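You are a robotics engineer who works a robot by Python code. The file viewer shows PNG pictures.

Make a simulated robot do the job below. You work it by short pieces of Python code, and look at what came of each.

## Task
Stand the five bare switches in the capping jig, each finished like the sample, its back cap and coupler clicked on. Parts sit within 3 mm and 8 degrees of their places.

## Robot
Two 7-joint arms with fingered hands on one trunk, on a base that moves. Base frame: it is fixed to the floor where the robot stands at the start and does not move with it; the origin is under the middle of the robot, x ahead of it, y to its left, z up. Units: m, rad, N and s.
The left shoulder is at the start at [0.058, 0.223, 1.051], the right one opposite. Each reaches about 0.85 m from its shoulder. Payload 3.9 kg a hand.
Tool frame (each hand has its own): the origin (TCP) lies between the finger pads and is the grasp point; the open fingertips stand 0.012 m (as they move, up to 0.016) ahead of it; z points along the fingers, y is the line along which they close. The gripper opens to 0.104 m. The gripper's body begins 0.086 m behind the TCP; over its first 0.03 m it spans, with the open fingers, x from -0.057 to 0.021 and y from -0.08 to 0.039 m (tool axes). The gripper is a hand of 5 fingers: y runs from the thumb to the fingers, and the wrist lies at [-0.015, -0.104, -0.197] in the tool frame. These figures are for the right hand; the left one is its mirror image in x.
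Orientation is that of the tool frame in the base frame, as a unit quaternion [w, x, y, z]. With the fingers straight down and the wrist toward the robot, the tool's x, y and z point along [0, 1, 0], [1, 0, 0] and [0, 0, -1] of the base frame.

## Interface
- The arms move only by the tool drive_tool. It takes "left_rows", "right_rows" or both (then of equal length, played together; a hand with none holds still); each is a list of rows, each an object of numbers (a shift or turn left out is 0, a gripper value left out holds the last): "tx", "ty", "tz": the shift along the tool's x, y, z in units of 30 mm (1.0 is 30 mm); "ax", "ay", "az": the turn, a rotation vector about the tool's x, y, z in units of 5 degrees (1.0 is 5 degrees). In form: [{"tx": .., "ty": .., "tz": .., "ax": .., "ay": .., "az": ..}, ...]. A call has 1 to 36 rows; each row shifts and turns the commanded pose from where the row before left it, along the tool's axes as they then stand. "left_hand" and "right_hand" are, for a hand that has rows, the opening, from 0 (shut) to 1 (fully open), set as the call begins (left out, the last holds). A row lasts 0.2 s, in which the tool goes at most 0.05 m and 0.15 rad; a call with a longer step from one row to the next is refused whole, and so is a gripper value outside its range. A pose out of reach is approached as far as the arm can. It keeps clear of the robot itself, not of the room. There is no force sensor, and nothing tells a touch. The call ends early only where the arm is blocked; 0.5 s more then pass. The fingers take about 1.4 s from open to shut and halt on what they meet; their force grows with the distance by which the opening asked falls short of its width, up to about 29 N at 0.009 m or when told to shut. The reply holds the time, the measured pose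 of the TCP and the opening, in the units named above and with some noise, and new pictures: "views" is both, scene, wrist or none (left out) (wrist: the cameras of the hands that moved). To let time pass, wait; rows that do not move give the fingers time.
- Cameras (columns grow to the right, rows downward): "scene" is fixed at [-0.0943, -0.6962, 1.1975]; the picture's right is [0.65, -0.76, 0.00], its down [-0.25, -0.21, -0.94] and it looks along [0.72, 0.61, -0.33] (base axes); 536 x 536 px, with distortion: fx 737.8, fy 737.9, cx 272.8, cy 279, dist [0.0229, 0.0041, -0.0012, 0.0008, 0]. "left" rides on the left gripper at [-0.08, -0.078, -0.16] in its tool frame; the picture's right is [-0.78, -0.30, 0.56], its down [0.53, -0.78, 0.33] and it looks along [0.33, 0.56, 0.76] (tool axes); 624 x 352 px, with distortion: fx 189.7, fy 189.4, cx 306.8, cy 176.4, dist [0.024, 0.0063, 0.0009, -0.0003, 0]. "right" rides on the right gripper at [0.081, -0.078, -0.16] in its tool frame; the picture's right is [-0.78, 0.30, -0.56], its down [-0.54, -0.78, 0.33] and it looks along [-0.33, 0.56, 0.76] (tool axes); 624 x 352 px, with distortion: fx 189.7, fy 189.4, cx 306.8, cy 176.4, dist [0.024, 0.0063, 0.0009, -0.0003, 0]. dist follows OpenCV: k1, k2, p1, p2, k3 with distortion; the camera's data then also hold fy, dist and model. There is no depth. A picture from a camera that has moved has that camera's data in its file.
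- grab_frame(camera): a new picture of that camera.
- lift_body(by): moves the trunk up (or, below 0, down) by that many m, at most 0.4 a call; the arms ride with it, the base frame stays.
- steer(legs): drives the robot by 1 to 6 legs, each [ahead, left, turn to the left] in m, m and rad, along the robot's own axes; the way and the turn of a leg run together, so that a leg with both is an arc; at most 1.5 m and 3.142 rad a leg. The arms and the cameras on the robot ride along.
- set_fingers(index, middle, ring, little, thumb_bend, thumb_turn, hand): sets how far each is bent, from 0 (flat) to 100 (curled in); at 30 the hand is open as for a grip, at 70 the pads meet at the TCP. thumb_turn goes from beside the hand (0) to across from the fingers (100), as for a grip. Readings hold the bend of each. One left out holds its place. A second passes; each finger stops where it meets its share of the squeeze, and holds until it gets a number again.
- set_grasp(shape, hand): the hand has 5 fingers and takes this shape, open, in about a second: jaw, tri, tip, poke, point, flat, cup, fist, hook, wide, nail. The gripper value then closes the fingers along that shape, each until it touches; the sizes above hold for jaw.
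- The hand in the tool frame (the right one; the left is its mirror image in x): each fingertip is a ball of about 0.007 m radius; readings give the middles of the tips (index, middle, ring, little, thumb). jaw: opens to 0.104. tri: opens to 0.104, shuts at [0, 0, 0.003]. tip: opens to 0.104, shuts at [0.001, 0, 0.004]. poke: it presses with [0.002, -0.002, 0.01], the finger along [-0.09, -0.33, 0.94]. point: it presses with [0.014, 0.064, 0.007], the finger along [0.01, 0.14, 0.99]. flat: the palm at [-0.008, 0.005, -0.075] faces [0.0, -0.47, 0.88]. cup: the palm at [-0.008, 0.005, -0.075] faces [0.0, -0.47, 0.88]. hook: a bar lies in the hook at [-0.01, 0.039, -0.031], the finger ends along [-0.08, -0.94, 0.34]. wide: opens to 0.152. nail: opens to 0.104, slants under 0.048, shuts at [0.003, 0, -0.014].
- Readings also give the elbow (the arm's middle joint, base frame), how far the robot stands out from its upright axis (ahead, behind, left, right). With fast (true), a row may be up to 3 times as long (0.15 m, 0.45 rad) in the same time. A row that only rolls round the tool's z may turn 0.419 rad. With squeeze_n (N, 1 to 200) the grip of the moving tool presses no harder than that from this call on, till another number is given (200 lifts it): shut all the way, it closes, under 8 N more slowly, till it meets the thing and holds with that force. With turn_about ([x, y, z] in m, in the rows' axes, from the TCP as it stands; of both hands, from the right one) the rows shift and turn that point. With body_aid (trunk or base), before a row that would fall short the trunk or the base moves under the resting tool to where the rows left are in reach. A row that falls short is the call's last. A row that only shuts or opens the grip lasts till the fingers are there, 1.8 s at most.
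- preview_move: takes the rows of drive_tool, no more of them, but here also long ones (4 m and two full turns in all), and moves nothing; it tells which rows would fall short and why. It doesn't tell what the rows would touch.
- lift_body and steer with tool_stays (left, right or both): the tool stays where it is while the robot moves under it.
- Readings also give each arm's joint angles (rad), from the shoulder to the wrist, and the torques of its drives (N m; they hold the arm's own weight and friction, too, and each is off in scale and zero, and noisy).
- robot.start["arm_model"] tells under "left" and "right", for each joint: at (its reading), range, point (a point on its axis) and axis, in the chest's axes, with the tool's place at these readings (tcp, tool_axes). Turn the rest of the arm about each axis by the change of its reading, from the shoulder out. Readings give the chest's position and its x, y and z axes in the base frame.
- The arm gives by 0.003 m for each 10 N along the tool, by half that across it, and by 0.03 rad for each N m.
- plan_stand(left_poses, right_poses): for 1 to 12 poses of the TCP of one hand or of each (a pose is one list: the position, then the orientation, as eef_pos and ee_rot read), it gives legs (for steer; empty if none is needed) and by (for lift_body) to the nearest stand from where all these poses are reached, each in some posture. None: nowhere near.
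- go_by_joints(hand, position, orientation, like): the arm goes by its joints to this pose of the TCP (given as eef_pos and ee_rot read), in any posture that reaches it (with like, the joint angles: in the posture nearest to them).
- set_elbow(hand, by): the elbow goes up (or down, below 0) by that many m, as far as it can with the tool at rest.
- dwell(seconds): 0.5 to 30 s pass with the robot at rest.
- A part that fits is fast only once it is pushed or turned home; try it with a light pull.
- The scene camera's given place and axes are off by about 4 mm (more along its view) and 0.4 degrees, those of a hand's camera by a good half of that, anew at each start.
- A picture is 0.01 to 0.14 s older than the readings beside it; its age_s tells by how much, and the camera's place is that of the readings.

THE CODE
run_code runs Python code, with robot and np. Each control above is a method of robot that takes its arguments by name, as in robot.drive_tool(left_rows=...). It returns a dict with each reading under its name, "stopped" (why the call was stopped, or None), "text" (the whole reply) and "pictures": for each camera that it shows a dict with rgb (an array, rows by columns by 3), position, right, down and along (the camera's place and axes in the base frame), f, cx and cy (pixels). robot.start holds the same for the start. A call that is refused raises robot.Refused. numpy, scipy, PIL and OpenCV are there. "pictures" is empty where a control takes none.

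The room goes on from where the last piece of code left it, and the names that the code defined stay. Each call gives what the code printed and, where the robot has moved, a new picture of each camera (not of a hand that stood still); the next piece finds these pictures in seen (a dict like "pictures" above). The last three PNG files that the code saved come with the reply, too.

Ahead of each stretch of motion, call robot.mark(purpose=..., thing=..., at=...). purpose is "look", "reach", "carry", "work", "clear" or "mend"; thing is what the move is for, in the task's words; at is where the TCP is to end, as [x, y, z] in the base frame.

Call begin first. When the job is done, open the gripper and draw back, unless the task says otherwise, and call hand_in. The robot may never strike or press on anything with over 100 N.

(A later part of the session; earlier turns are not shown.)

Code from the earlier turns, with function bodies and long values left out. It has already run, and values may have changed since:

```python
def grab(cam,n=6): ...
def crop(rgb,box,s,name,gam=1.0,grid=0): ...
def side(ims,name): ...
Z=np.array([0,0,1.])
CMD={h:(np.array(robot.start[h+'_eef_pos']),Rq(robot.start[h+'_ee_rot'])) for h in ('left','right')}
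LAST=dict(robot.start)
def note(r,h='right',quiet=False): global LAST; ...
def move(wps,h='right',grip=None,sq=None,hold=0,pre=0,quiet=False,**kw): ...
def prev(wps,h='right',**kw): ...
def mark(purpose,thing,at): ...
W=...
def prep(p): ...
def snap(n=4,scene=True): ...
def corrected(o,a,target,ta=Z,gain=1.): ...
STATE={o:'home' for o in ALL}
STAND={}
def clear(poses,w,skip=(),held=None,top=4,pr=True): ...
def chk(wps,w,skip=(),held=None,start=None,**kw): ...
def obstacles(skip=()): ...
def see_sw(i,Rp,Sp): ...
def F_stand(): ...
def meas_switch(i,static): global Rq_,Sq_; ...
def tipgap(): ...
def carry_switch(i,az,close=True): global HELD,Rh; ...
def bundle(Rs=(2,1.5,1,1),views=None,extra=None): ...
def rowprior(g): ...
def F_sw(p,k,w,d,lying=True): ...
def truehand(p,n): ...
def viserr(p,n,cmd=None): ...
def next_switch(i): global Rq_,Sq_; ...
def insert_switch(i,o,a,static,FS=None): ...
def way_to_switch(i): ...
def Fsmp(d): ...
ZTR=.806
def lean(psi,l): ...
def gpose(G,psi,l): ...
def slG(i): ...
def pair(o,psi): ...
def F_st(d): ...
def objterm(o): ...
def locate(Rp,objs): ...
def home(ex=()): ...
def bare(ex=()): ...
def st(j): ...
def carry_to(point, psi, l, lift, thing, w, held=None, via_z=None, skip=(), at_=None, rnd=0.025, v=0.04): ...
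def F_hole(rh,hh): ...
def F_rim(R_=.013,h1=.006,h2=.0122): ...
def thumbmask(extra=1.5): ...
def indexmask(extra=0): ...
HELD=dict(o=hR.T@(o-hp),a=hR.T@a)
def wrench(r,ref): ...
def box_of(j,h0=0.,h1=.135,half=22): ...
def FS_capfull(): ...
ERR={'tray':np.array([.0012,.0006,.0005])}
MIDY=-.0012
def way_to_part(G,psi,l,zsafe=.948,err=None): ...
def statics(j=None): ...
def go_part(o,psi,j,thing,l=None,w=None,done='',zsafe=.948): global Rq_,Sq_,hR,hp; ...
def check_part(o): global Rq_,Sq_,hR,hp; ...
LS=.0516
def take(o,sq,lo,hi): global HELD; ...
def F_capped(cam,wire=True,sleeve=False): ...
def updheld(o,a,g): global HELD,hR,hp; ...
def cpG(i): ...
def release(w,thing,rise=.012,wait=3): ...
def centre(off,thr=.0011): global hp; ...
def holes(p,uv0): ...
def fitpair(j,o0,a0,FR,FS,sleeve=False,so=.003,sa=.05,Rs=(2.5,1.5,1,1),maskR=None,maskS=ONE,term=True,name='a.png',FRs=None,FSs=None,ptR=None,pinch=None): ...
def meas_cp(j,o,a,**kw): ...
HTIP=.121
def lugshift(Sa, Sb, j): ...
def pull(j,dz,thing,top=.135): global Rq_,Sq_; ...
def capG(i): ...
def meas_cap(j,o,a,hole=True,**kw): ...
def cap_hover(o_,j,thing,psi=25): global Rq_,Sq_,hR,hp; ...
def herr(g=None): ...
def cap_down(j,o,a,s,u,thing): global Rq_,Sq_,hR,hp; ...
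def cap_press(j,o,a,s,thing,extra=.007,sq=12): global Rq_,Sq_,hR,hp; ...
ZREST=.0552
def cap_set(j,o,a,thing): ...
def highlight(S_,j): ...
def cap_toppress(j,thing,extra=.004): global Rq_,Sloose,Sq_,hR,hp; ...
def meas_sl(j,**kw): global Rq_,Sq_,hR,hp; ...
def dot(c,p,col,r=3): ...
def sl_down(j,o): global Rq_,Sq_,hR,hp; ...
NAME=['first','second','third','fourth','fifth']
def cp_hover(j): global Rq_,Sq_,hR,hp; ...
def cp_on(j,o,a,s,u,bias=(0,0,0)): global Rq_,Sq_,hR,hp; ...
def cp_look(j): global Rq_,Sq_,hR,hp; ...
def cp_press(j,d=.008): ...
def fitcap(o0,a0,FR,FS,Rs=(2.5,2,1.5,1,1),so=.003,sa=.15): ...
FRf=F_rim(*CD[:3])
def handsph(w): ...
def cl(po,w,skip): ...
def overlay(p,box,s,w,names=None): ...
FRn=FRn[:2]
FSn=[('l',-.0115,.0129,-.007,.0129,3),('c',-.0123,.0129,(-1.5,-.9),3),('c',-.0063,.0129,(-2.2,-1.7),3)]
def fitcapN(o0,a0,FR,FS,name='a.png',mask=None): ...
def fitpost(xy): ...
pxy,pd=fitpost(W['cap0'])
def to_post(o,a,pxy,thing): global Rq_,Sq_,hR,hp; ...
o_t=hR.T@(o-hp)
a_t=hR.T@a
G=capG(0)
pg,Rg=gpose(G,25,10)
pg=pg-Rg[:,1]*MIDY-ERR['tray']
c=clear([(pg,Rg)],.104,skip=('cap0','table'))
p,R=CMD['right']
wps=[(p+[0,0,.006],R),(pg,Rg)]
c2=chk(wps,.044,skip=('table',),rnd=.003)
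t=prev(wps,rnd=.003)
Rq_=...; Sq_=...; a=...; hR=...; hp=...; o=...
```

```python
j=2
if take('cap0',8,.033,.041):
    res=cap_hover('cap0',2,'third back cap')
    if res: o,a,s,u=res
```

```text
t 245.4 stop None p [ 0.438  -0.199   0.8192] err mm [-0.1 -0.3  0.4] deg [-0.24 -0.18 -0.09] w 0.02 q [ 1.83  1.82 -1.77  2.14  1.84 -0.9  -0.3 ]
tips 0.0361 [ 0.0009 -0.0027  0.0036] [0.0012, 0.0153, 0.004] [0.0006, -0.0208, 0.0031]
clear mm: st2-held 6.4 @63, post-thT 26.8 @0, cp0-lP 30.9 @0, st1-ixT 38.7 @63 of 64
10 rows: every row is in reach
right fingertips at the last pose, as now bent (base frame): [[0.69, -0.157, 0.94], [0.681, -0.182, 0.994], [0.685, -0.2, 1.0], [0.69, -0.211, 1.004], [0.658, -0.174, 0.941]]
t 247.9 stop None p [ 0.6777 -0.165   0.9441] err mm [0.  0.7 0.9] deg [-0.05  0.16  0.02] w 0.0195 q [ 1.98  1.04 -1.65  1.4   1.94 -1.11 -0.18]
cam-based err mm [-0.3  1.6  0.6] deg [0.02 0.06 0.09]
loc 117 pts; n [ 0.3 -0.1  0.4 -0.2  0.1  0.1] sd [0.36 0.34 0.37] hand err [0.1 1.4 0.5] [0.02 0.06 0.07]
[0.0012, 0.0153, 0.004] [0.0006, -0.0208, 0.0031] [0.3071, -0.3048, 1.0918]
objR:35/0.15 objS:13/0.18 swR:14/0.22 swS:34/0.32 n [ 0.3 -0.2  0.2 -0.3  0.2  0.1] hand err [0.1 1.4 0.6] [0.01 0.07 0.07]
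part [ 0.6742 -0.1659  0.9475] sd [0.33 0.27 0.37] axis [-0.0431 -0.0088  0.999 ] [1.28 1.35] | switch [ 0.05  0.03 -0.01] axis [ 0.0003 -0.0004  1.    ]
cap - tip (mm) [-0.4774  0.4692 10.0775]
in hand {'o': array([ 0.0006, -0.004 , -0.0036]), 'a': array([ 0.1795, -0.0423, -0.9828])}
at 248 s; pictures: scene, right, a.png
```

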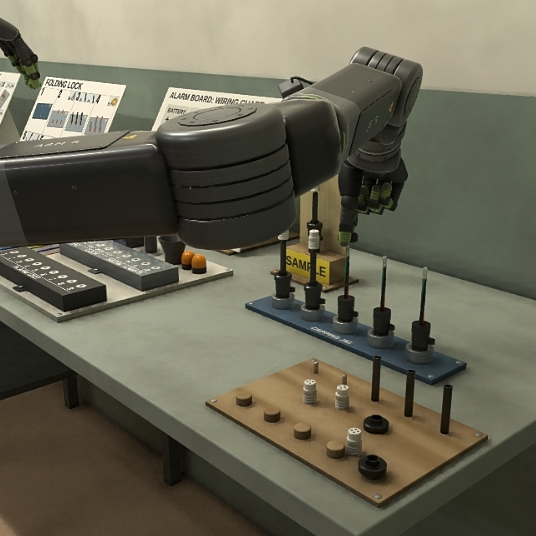

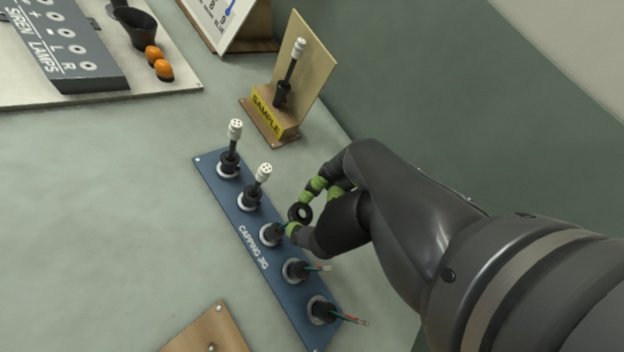

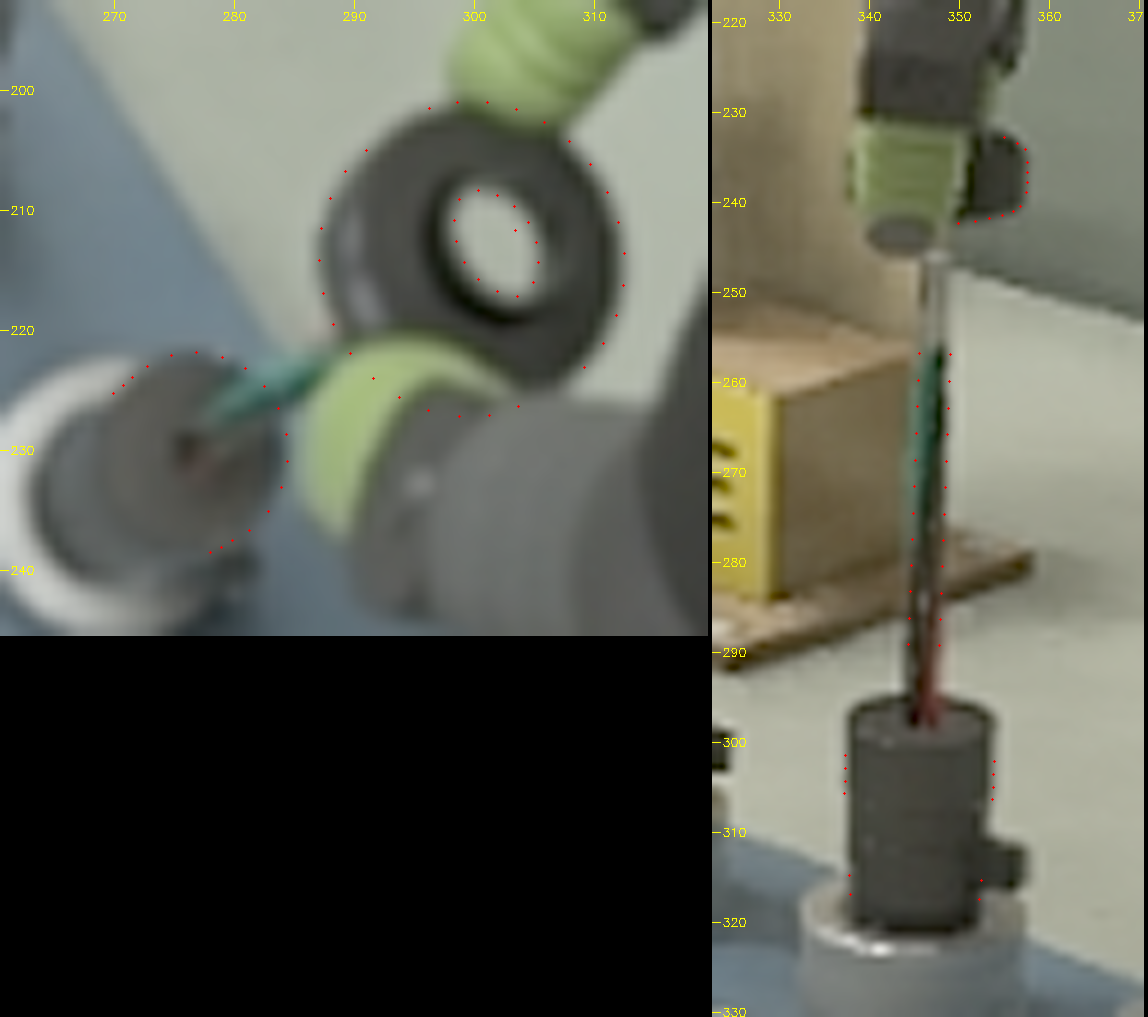

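```python
res=cap_down(2,o,a,s,u,'third back cap')
if res: o,a,s,u=res
```

```text
clear mm: st3-lD 18.1 @16, ring2-ixT 31.7 @16, st1-ixT 34.1 @16, table-ixT 46.3 @16 of 17
t 250.6 stop None p [ 0.6765 -0.1656  0.866 ] err mm [-1.6  0.1  0.2] deg [ 0.04 -0.03  0.01] w 0.0195 q [ 1.84  1.05 -1.69  1.43  1.92 -0.96 -0.22]
cam-based err mm [-1. -0. -0.] deg [ 0.01  0.11 -0.09]
loc 109 pts; n [-0.4 -0.8  0.8  1.  -0.7 -0.1] sd [0.29 0.23 0.26] hand err [-0.3  1.  -0.5] [ 0.07  0.1  -0.04]
objR:17/0.34 objS:10/0.23 swR:19/0.41 swS:11/0.18 n [-0.3 -0.7  0.7  1.3 -0.8 -0. ] hand err [-0.3  1.  -0.5] [ 0.08  0.09 -0.04]
part [ 0.6745 -0.1662  0.8686] sd [0.38 0.27 0.4 ] axis [-0.0234 -0.0063  0.9997] [1.1  1.09] | switch [-0.11 -0.04 -0.01] axis [-0.      0.0001  1.    ]
skirt - switch (mm) [-0.1025  0.1569 47.933 ]
at 251 s; pictures: scene, right, a.png
```

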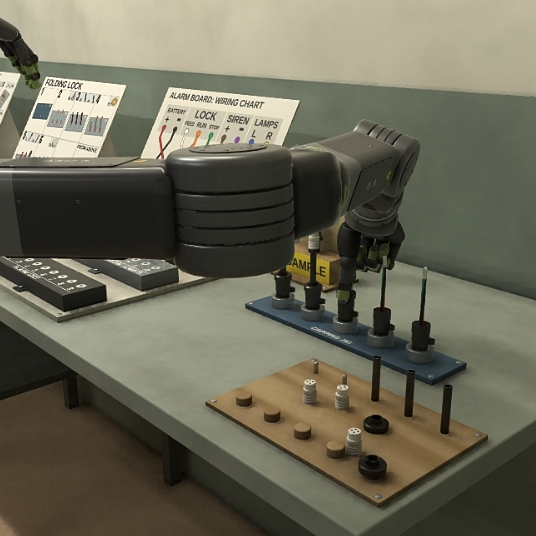

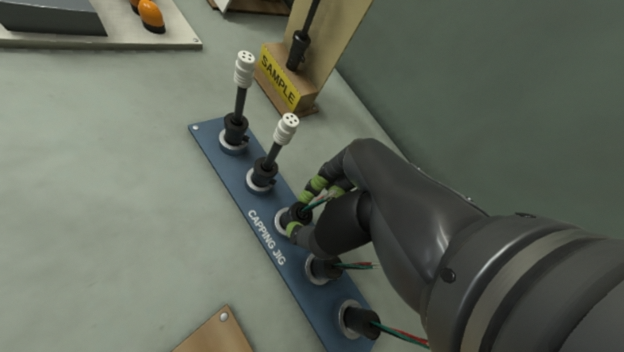

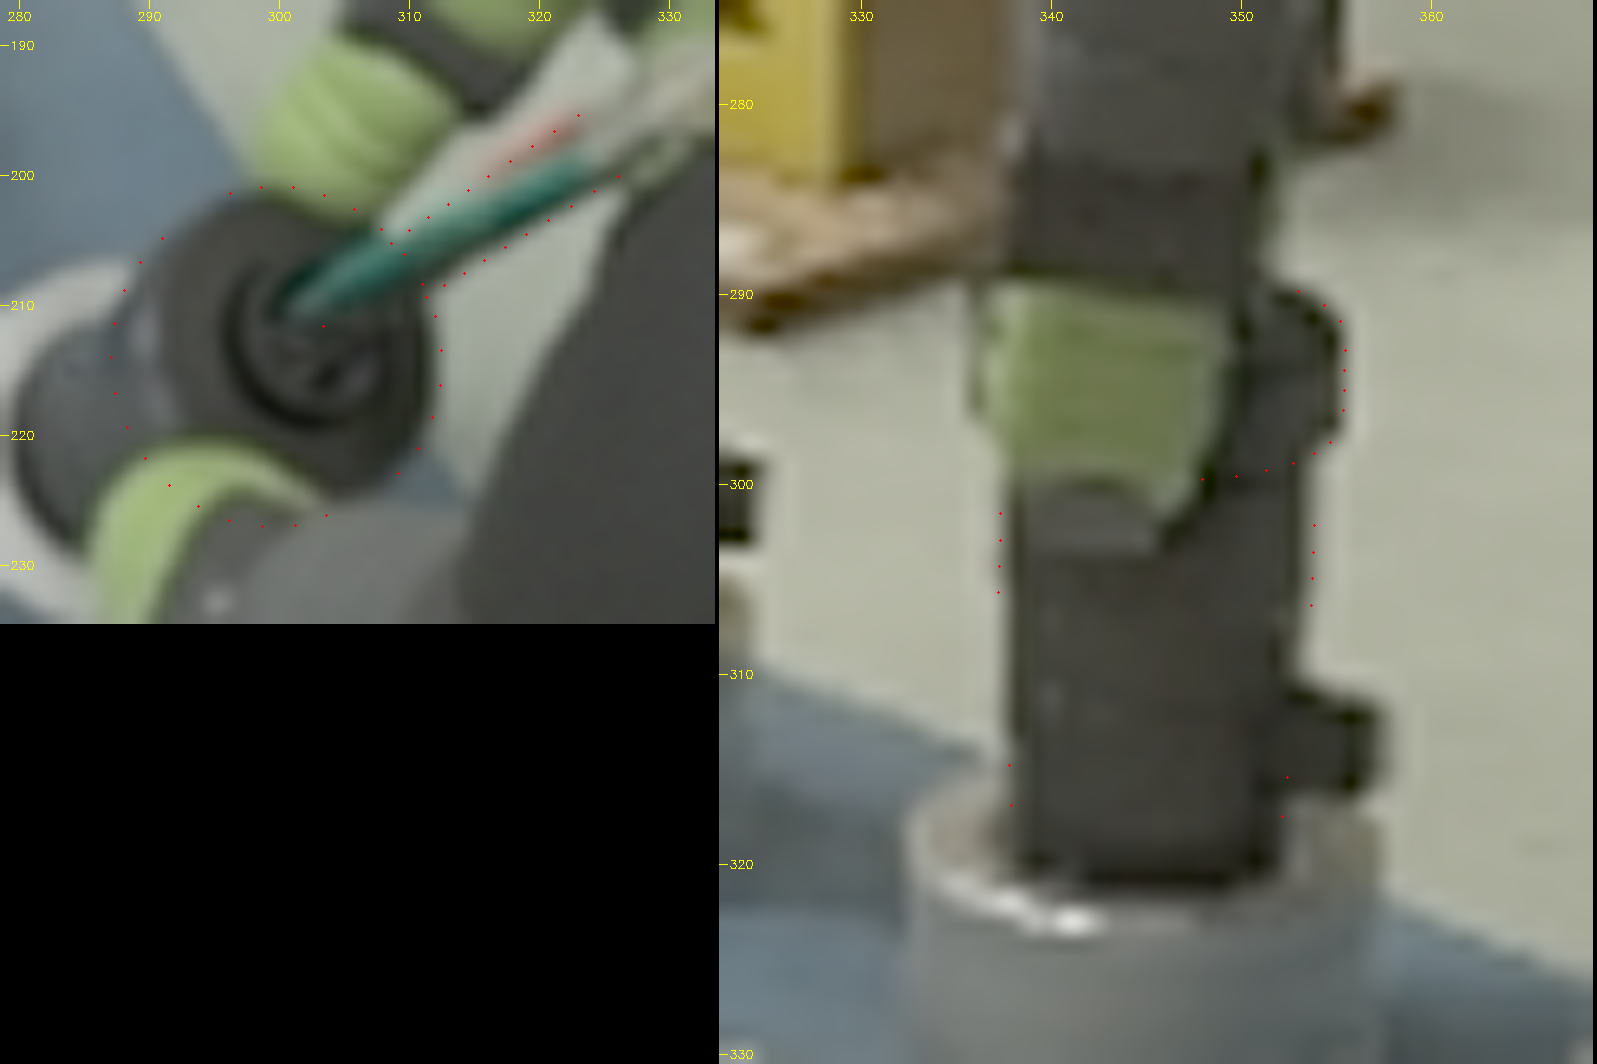

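```python
cap_set(2,o,a,'third back cap')
Rq_,Sq_=snap(3); e=herr(); print('hand err',e)
S_set=Sq_
if e[2]<.003:
    cap_toppress(2,'third back cap')
    side([crop(S_set['rgb'],box_of(2,0,.08,17),14,None,.55,10)],'b.png')
```

```text
t 251.6 stop None p [ 0.6787 -0.1666  0.8613] err mm [ 0.3 -0.8  1. ] deg [-0.2  -0.28 -0.1 ] w 0.0204 q [ 1.83  1.04 -1.69  1.42  1.92 -0.96 -0.22]
cam-based err mm [-1.3 -0.7  1.2] deg [-0.26 -0.23 -0.18]
hand err [-0.0007  0.0004  0.0007]
t 257.5 stop None p [ 0.6794 -0.1667  0.8681] err mm [3.3 1.3 5.6] deg [-0.13 -0.6  -0.12] w 0.008 q [ 1.84  1.04 -1.67  1.41  1.92 -0.98 -0.22]
force [-0.8  0.   7.7] (np.float64(0.0199), array([ 0.0004, -0.0006,  0.0032]))
cam-based err mm [1.6 1.1 6.6] deg [ 0.   -0.51 -0.15]
loc 114 pts; n [ 0.1 -0.1  0.7  0.3 -0.3 -0.5] sd [0.29 0.23 0.26] hand err [2.1 1.2 6.1] [ 0.   -0.5  -0.11]
ball - loose cap top [2.2 0.1 1.8]
at 258 s; pictures: scene, right, a.png, b.png
```

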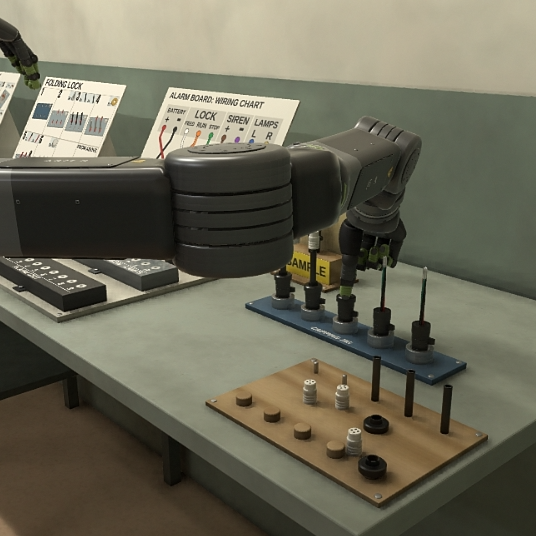

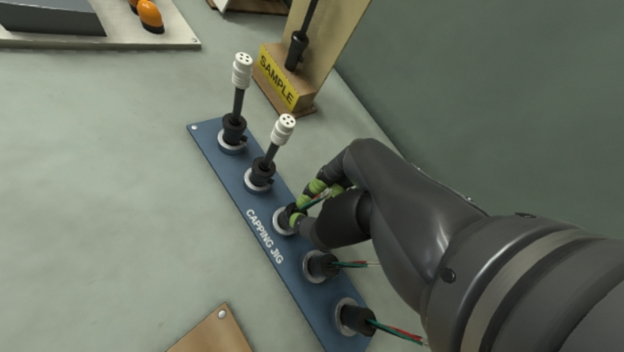

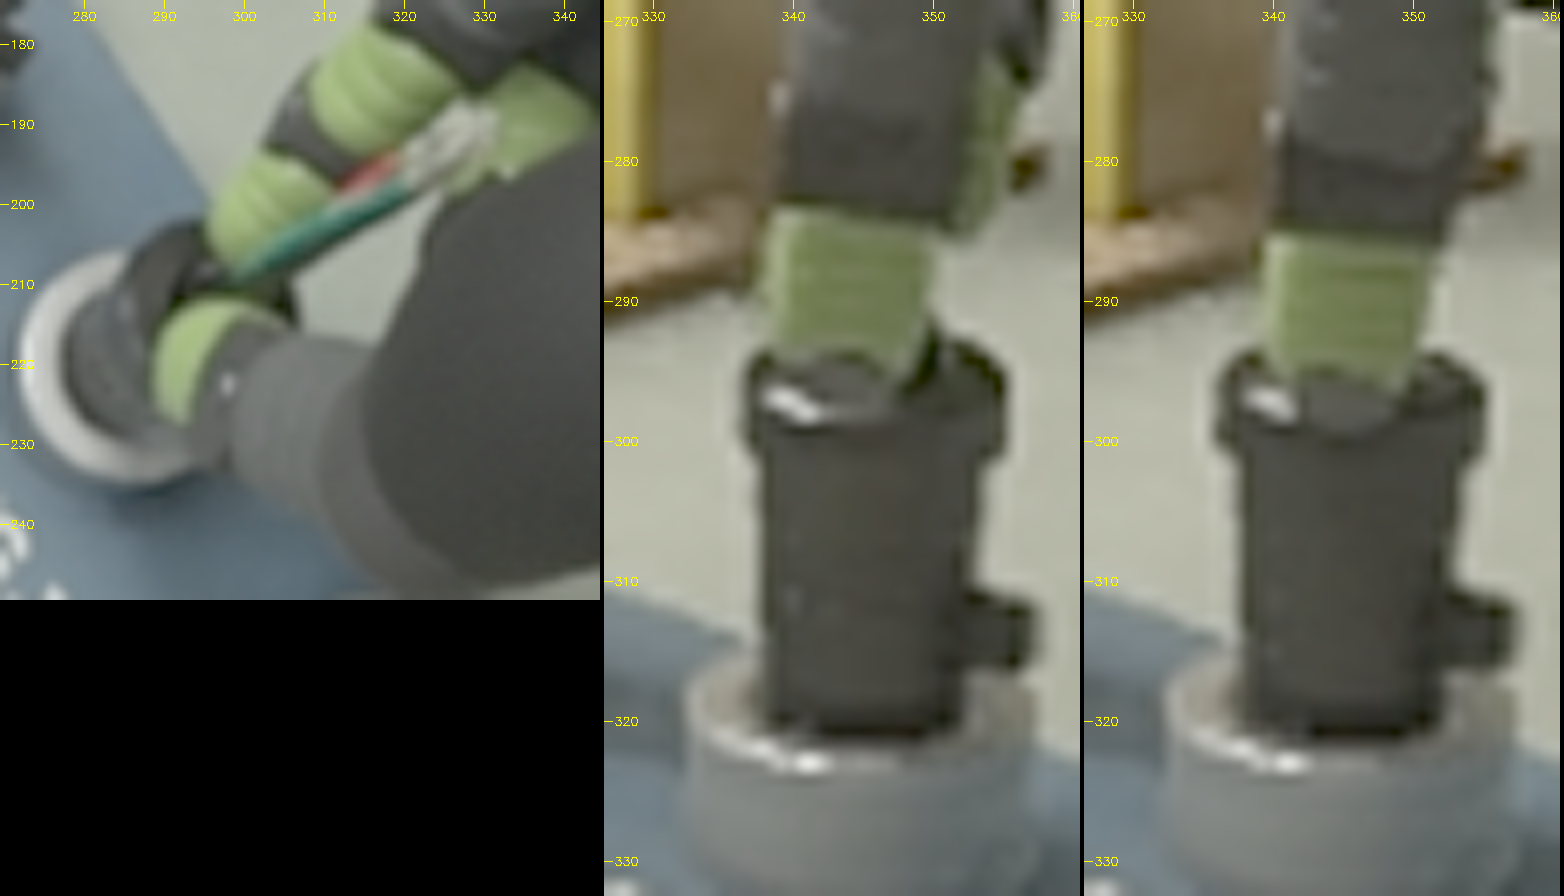

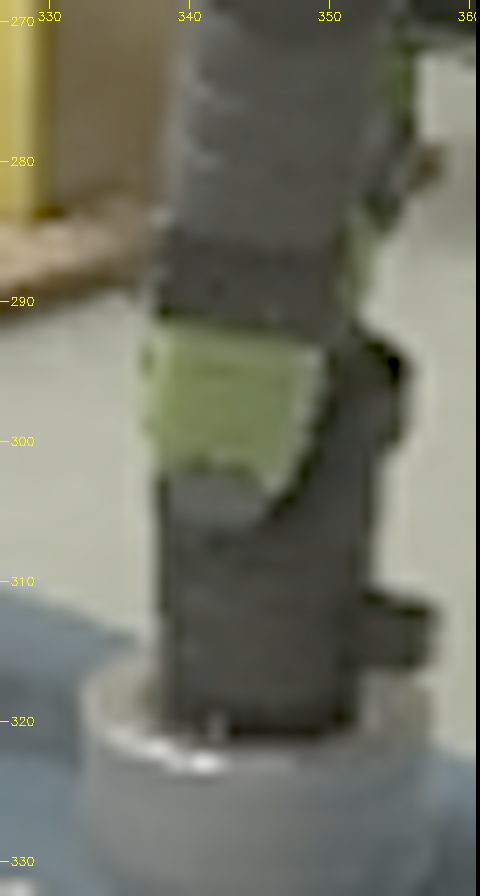

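```python
def cap_test(j):
    global Rq_,Sq_
    p,R=CMD['right']; th=NAME[j]+' back cap'
    mark('work','light pull on the '+th,p-[0,0,.006])
    move([(p+[0,0,.005],R)],grip=.034/.104,v=.005,hold=1,quiet=True)
    move([(p+[.0012,-.0004,-.0055],R)],v=.006,quiet=True)
    move([],grip=0,sq=8,hold=1); print(tipgap())
    Rq_,Sq_=snap(3)
    return pull(j,.006,th,.08)
cap_test(2)
```

```text
t 261.4 stop None p [ 0.6763 -0.1689  0.8576] err mm [-1.  -0.5  0.6] deg [-0.14 -0.19 -0.09] w 0.0229 q [ 1.82  1.05 -1.68  1.42  1.91 -0.96 -0.22]
(np.float64(0.0361), array([0.0008, 0.0003, 0.0038]))
cam-based err mm [-0.3  2.1  2.3] deg [-0.01 -0.27 -0.13]
t 262.4 stop None p [ 0.677  -0.1688  0.8646] err mm [-0.3 -0.4  1.6] deg [-0.14 -0.19 -0.09] w 0.0225 q [ 1.82  1.05 -1.67  1.42  1.91 -0.98 -0.22]
cam-based err mm [0.9 0.1 0.5] deg [-0.17 -0.22 -0.09]
switch came up by 0.1 mm
at 262 s; pictures: scene, right, b.png
```

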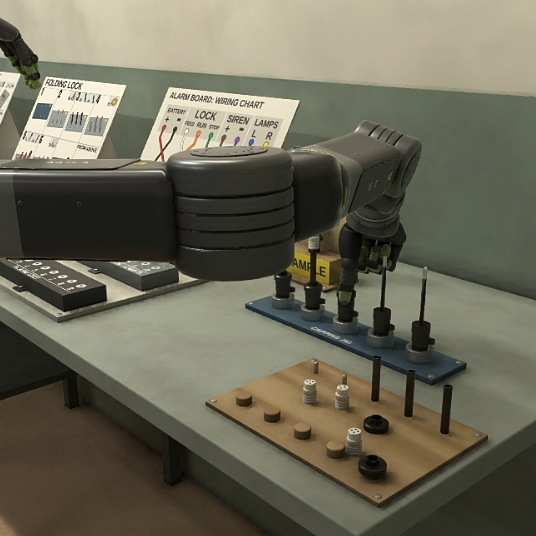

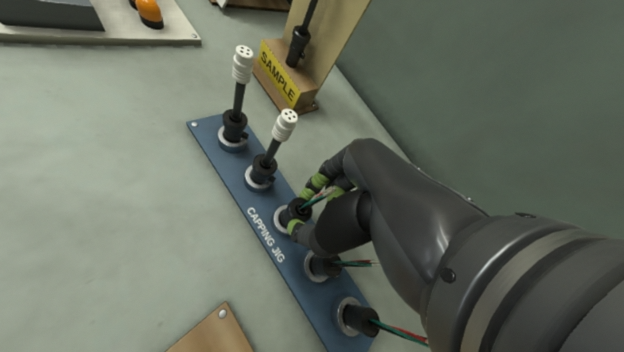

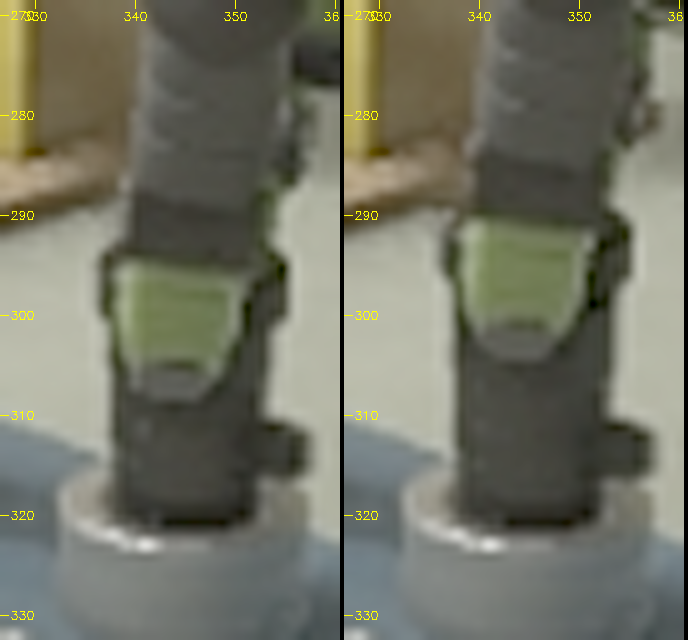

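```python
def cap_toppress(j,thing,extra=.007,purpose='work'):
    global Rq_,Sq_,hp,hR,Sloose
    p,R=CMD['right']; top=st(j)+[0,0,ZREST]
    tgt=lambda dz: top+[0,0,dz]-R@np.array([.0005,-.0008,.003])-[-.0003,.0006,0]
    end=tgt(-extra)-np.array([.33,.1,0])*(extra+.002)
    mark(purpose,'press the '+thing+' home',end)
    move([(tgt(.0075),R)],grip=.032/.104,pre=3,v=.01,quiet=True)
    Sloose=prep(grab('scene',6)); ref=dict(LAST)
    move([(tgt(.002),R),(end,R)],grip=.008/.104,sq=6,pre=3,v=.003,hold=2,rnd=.001)
    print('force',wrench(LAST,ref),tipgap(),LAST['right_fingertips'][0],LAST['right_fingertips'][4])
    Rq_,Sq_=snap(6); hp,hR=locate(Rq_,home()+bare([j])+['ring%d'%k for k in range(5) if k>=j-1])
    print('ball - loose cap top',((hp+hR@tipgap()[1]-top)*1000).round(1))
    side([crop(Rq_['rgb'],(270,175,345,250),8,None,.55,10),crop(Sloose['rgb'],box_of(j,.02,.07,17),18,None,.55,10),crop(Sq_['rgb'],box_of(j,.02,.07,17),18,None,.55,10)],'a.png')
p,R=CMD['right']; mark('work','set the third back cap on again',p-[0,0,.006])
move([(p-[0,0,.0062],R)],v=.003); e=herr() 
Rq_,Sq_=snap(3); e=herr(); print(e)
if e[2]<.0035: cap_toppress(2,'third back cap')
```

```text
t 263.7 stop None p [ 0.6771 -0.168   0.8581] err mm [-0.2  0.4  1.3] deg [-0.14 -0.19 -0.09] w 0.0229 q [ 1.81  1.05 -1.67  1.42  1.91 -0.97 -0.22]
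cam-based err mm [-0.4  1.3  0.5] deg [-0.11 -0.21 -0.07]
[0.0002 0.0023 0.0001]
t 270.2 stop None p [ 0.6762 -0.1678  0.8677] err mm [2.6 0.5 8.2] deg [ 0.32 -0.75 -0.16] w 0.011 q [ 1.84  1.05 -1.68  1.42  1.92 -0.97 -0.22]
force [3.8 1.  9.8] (np.float64(0.0215), array([ 0.0007, -0.0007,  0.0029])) [0.0007, 0.0101, 0.0029] [0.0007, -0.0114, 0.0029]
cam-based err mm [1.4 1.8 7.2] deg [ 0.28 -0.68 -0.19]
loc 109 pts; n [ 1.1 -1.   0.1  0.4  0.4 -0.7] sd [0.29 0.24 0.28] hand err [2.7 1.8 8.1] [ 0.26 -0.71 -0.16]
ball - loose cap top [0.1 0.6 1.2]
at 270 s; pictures: scene, right, a.png
```

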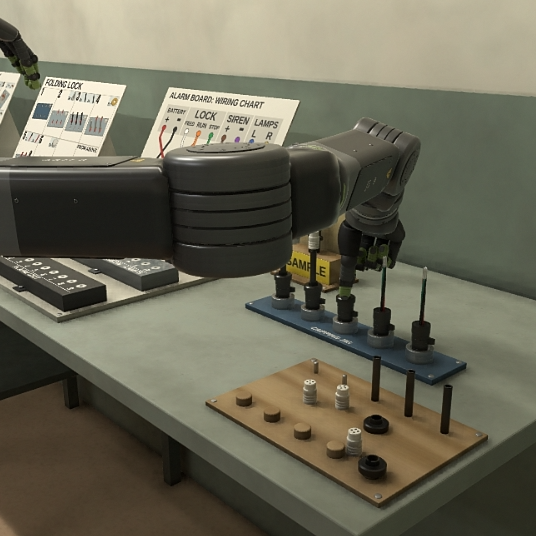

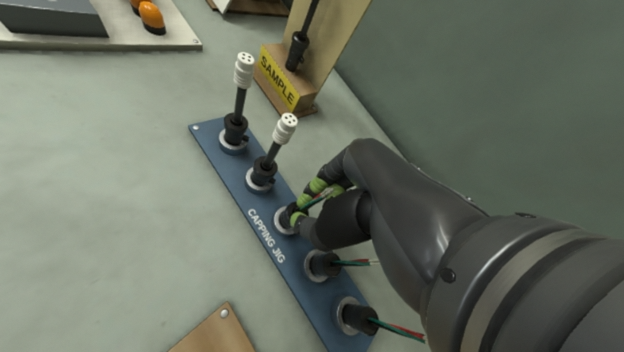

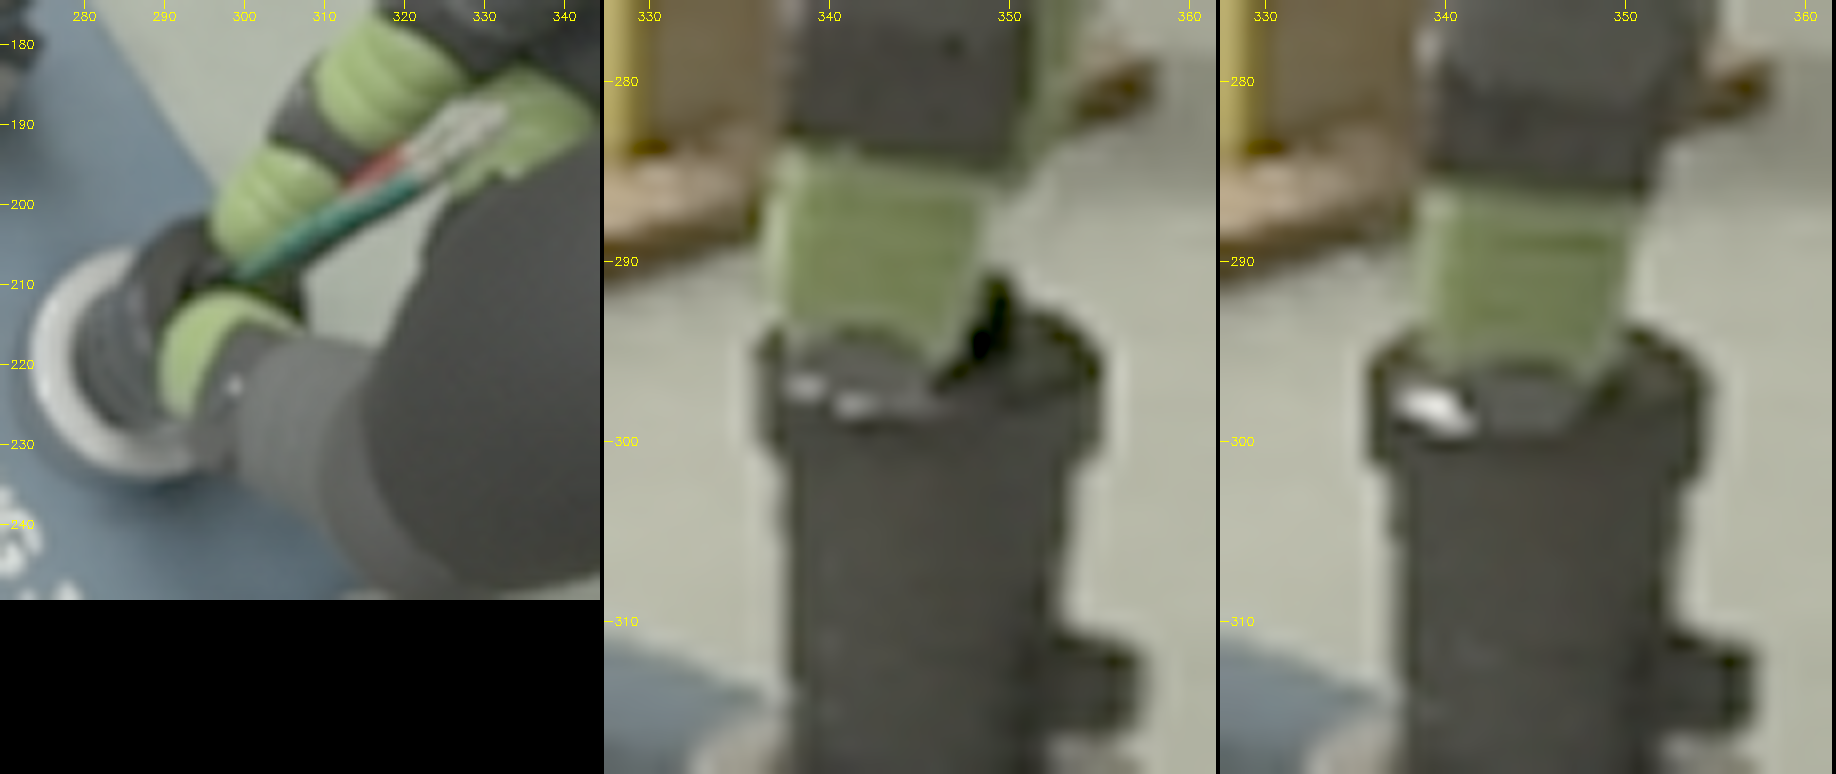

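```python
def cap_test(j):
    global Rq_,Sq_
    p,R=CMD['right']; th=NAME[j]+' back cap'
    tgt=lambda h: st(j)+[0,0,h]-R@np.array([.0006,-.0008,.0035])-[0,.0012,0]
    mark('work','light pull on the '+th,tgt(.051))
    move([(tgt(ZREST+.002),R)],grip=.034/.104,v=.006,hold=1,quiet=True)
    move([(tgt(.0452),R)],v=.006,quiet=True)
    move([],grip=0,sq=8,hold=1); print(tipgap())
    Rq_,Sq_=snap(3)
    return pull(j,.006,th,.08)
cap_test(2)
```

```text
t 274.1 stop None p [ 0.6774 -0.169   0.8588] err mm [ 1.1 -0.8  1.8] deg [-0.02  0.01 -0.08] w 0.0239 q [ 1.82  1.04 -1.68  1.41  1.92 -0.97 -0.23]
(np.float64(0.0356), array([0.    , 0.0011, 0.0029]))
cam-based err mm [0.3 0.2 1.4] deg [ 0.04  0.05 -0.05]
t 275.3 stop None p [ 0.6763 -0.1682  0.8637] err mm [-0.  -0.   0.7] deg [-0.02  0.01 -0.08] w 0.0235 q [ 1.82  1.04 -1.67  1.42  1.92 -0.98 -0.22]
cam-based err mm [-1.2  0.1  1.2] deg [-0.08  0.06 -0.13]
switch came up by 5.9 mm
at 275 s; pictures: scene, right, b.png
```

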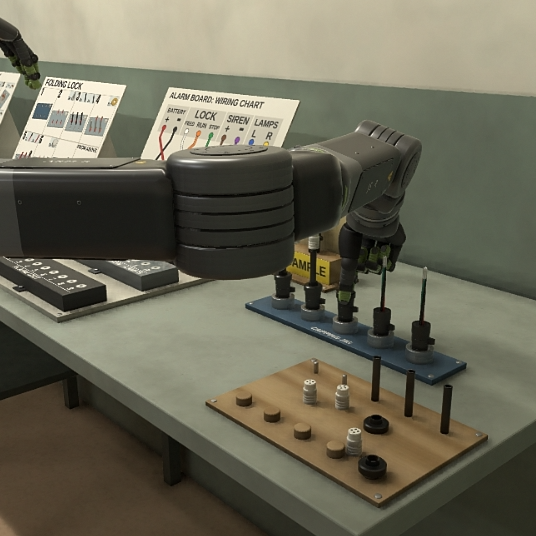

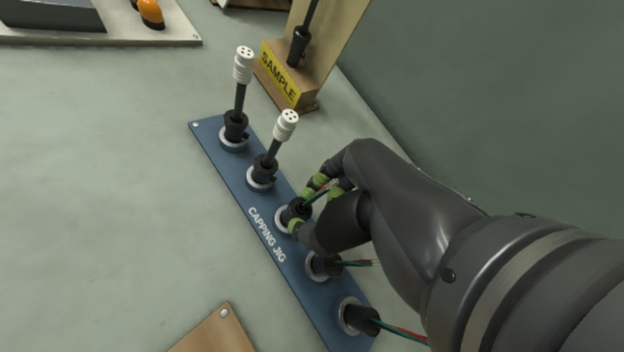

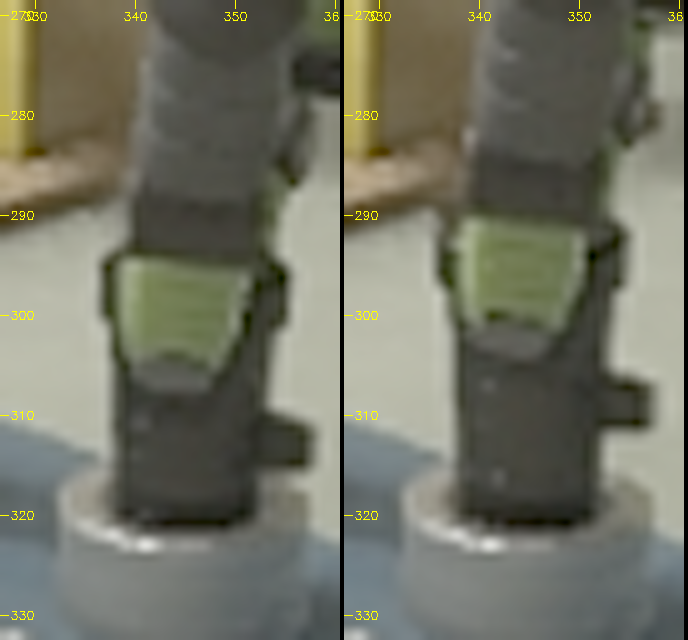

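```python
def cap_done(j,sl,psi=10):
    p,R=CMD['right']; mark('work',NAME[j]+' back cap',p-[0,0,.0055])
    move([(p-[0,0,.0055],R)],v=.004,quiet=True)
    STAND[j]='cap'
    release(.034,NAME[j]+' back cap',rise=.018)
    wps=go_part(sl,psi,j,NAME[j]+' sleeve')
    if wps:
        move(wps,rnd=.015,grip=.021/.104); return check_part(sl)
off=cap_done(2,'sl2')
```

```text
clear mm: st2-mD 4.9 @0, st3-lD 16.7 @0, cp2-thT 24.0 @60, sl3-rD 25.6 @60 of 61
10 rows: every row is in reach
right fingertips at the last pose, as now bent (base frame): [[0.562, -0.3, 0.852], [0.535, -0.318, 0.902], [0.535, -0.335, 0.909], [0.536, -0.346, 0.914], [0.513, -0.309, 0.853]]
t 281.9 stop None p [ 0.5357 -0.3042  0.8558] err mm [-1.8  0.9  1.3] deg [ 0.04  0.05 -0.01] w 0.0221 q [ 1.84  1.59 -1.67  1.74  1.76 -0.95 -0.18]
cam-based err mm [-1.  -0.1  2.3] deg [ 0.04 -0.07 -0.06]
loc 164 pts; n [-0.4 -0.6  0.3  0.7 -0.3 -0.7] sd [0.26 0.27 0.19] hand err [-0.5  0.6  2.1] [ 0.05 -0.08 -0.  ]
part - pinch (tool mm) [-0.1  1.1  1.9] gap 0.0366 elbow [0.1369, -0.3427, 1.0517]
at 282 s; pictures: scene, right, a.png
```

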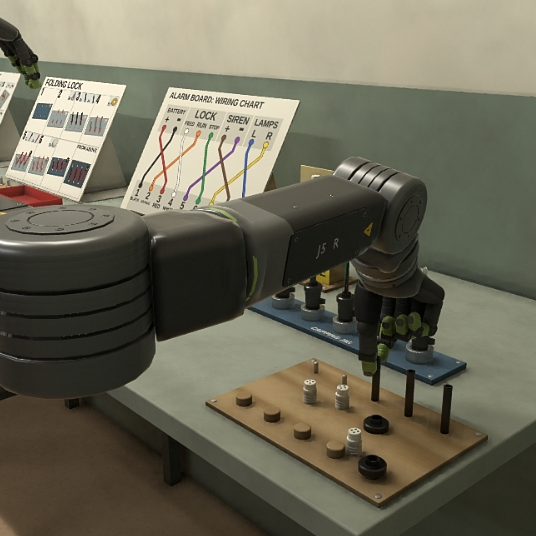

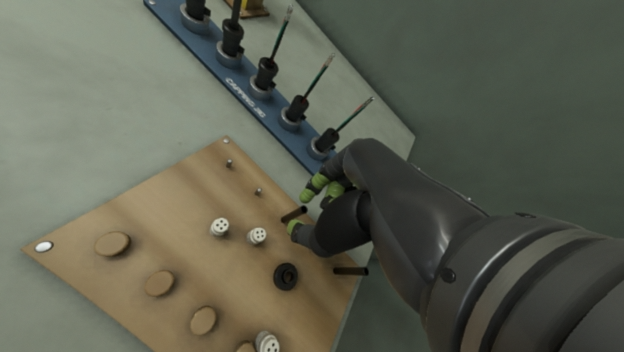

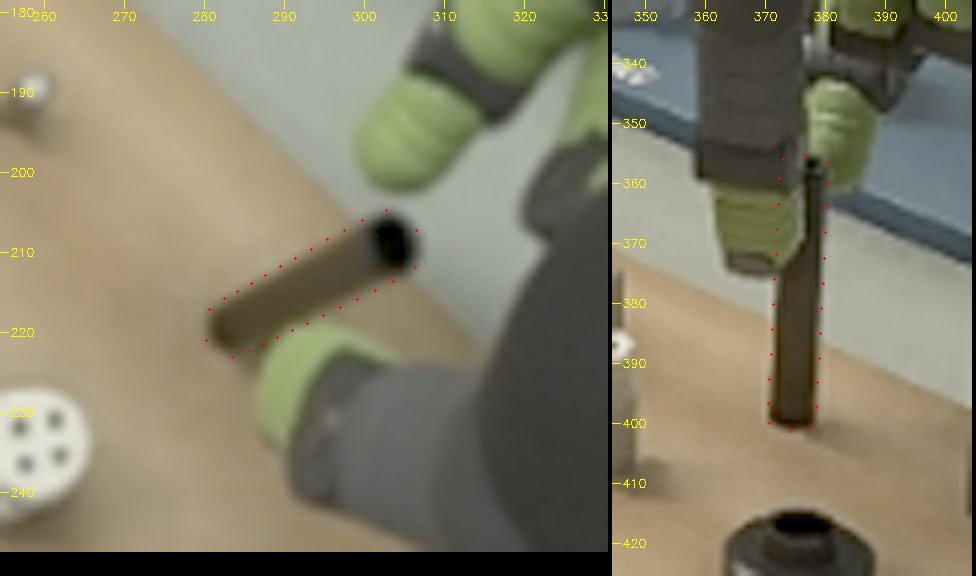

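```python
def sl_hover(j,sl):
    global Rq_,Sq_,hp,hR
    centre(off)
    if not take(sl,4,.016,.026): return
    held=[(HELD['o']-HELD['a']*h,.0043) for h in (.015,.03,.047)]
    if carry_to(st(j)+[0,0,HTIP+LS+.004],10,5,.075,NAME[j]+' sleeve',.008,held=held,skip=('table',)):
        print(LAST['right_elbow'],tipgap())
        return meas_sl(j)
res=sl_hover(2,'sl2')
if res: o,a,s,u=res
```

```text
t 283.3 stop None p [ 0.5356 -0.3043  0.8558] err mm [-1.9  0.8  1.3] deg [ 0.06 -0.11 -0.01] w 0.0054 q [ 1.84  1.59 -1.67  1.74  1.76 -0.95 -0.18]
tips 0.02 [0.0007 0.     0.0032] [0.0013, 0.01, 0.0041] [0.0001, -0.01, 0.0023]
clear mm: st2-held 5.5 @58, cp2-held 30.1 @0, sl3-thT 32.5 @0, st3-held 39.8 @42 of 59
10 rows: every row is in reach
right fingertips at the last pose, as now bent (base frame): [[0.684, -0.163, 0.982], [0.673, -0.18, 1.035], [0.673, -0.197, 1.041], [0.674, -0.208, 1.046], [0.666, -0.167, 0.983]]
t 286.4 stop None p [ 0.6745 -0.1667  0.9855] err mm [-0.6 -0.1  1.1] deg [-0.08  0.05 -0.01] w 0.0055 q [ 2.03  1.06 -1.59  1.55  1.65 -1.16  0.25]
[0.2943, -0.3089, 1.1068] (np.float64(0.018500000000000003), array([0.0005, 0.0007, 0.0035]))
cam-based err mm [-1.  -0.4  0.9] deg [-0.08  0.03 -0.04]
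loc 109 pts; n [-0.5 -0.4  0.2  0.8 -0.9  0.1] sd [0.4  0.38 0.38] hand err [-0.7  0.4  0.6] [-0.02  0.03 -0.01]
objR:24/0.10 objS:32/0.11 swR:31/0.50 swS:49/0.36 n [-0.7 -0.3  0.3  0.9 -0.4  0.1] hand err [-0.8  0.4  0.4] [-0.04  0.01 -0.01]
part [ 0.6742 -0.1652  0.9865] sd [0.5  0.35 0.32] axis [0.0424 0.012  0.999 ] [0.7  0.49] | switch [0.08 0.09 0.07] axis [-0.001   0.0007  1.    ]
sleeve foot - tip [-2.9454  0.2764  5.4147]
at 286 s; pictures: scene, right, a.png
```

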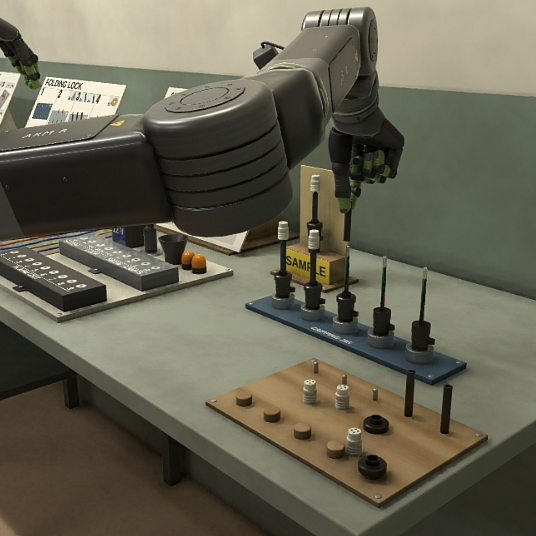

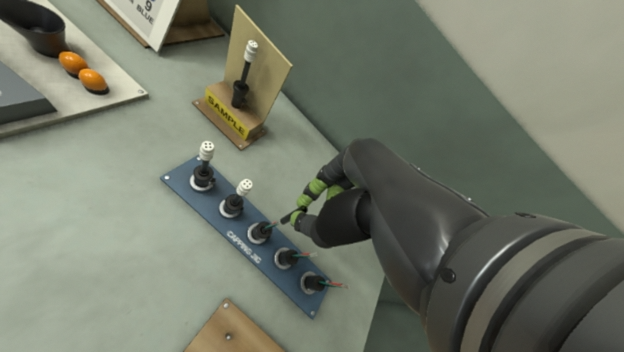

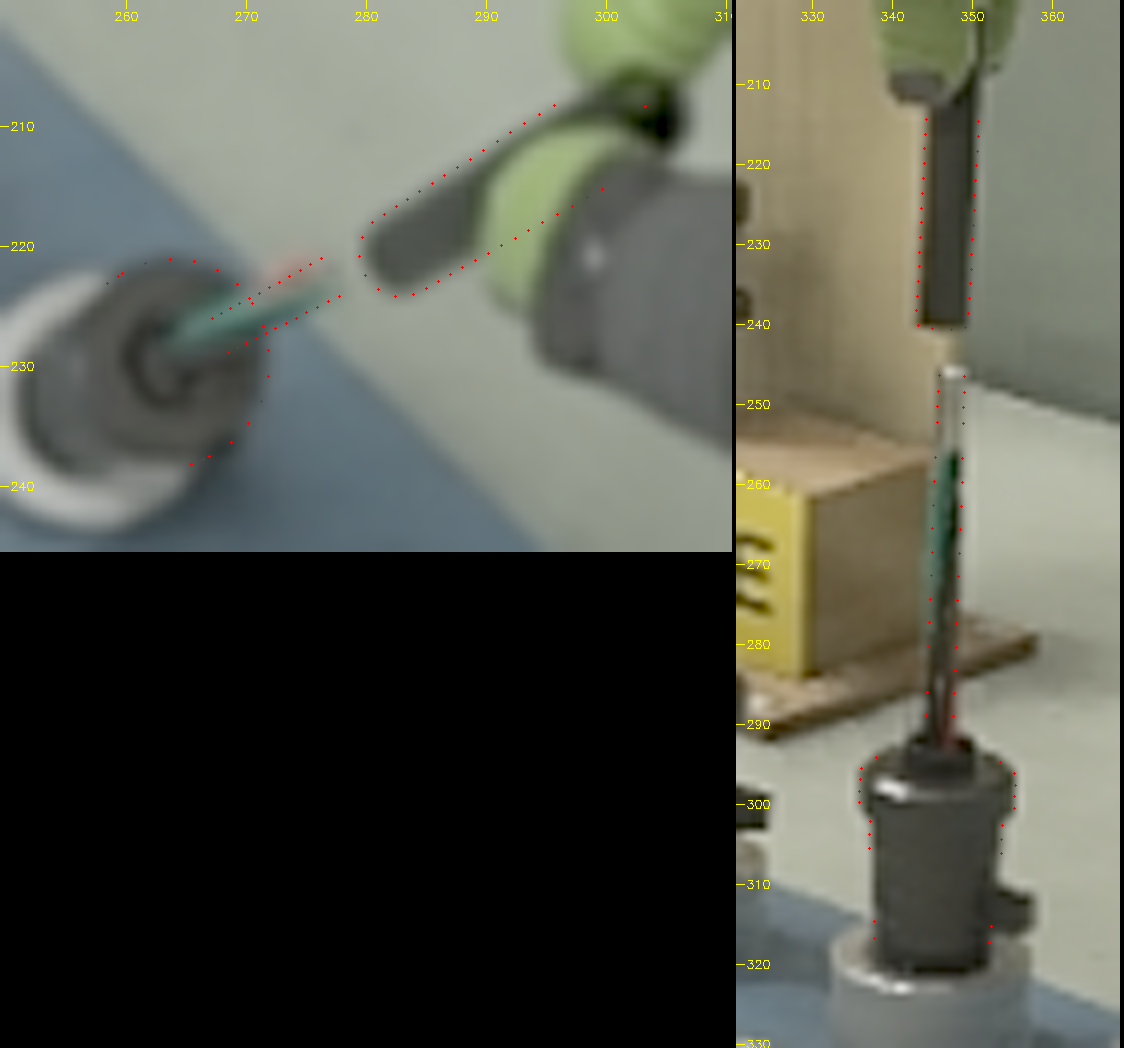

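```python
def sl_align(j,o,a,s,u,bias=(-.0005,-.0005,0)):
    W['st%d'%j]=(W['st%d'%j]+s[:2])/2; updheld(o,a,fitpair.g)
    pc,Rc_=corrected(o-a*LS,a,s+u*HTIP+[0,0,.0025]+bias)
    mark('carry',NAME[j]+' sleeve',pc-[0,0,.076])
    move([(pc,Rc_)],v=.004)
    return meas_sl(j,so=.0015,sa=.02)
o,a,s,u=sl_align(2,o,a,s,u)
```

```text
in hand {'o': array([ 0.0011,  0.0001, -0.0016]), 'a': array([ 0.0915,  0.0451, -0.9948])}
t 287.2 stop None p [ 0.6739 -0.1673  0.9825] err mm [-1.5  0.6  1. ] deg [-0.05 -0.23  0.03] w 0.0055 q [ 2.01  1.09 -1.58  1.59  1.63 -1.11  0.26]
cam-based err mm [-1.   0.6  2.2] deg [-0.1  -0.32 -0.06]
loc 128 pts; n [-0.4  0.2  0.6  0.2 -0.7 -0.1] sd [0.4  0.38 0.36] hand err [-0.9  0.9  1.4] [-0.07 -0.31 -0.04]
objR:22/0.08 objS:32/0.11 swR:23/0.27 swS:49/0.35 n [-0.4  0.2  0.6  0.1 -0.6  0. ] hand err [-0.9  0.9  1.4] [-0.07 -0.31 -0.05]
part [ 0.675  -0.1667  0.984 ] sd [0.45 0.36 0.35] axis [-0.0007 -0.0058  1.    ] [0.61 0.5 ] | switch [0.11 0.1  0.07] axis [-0.0009  0.0008  1.    ]
sleeve foot - tip [-0.0189 -0.3322  2.927 ]
at 287 s; pictures: scene, a.png
```

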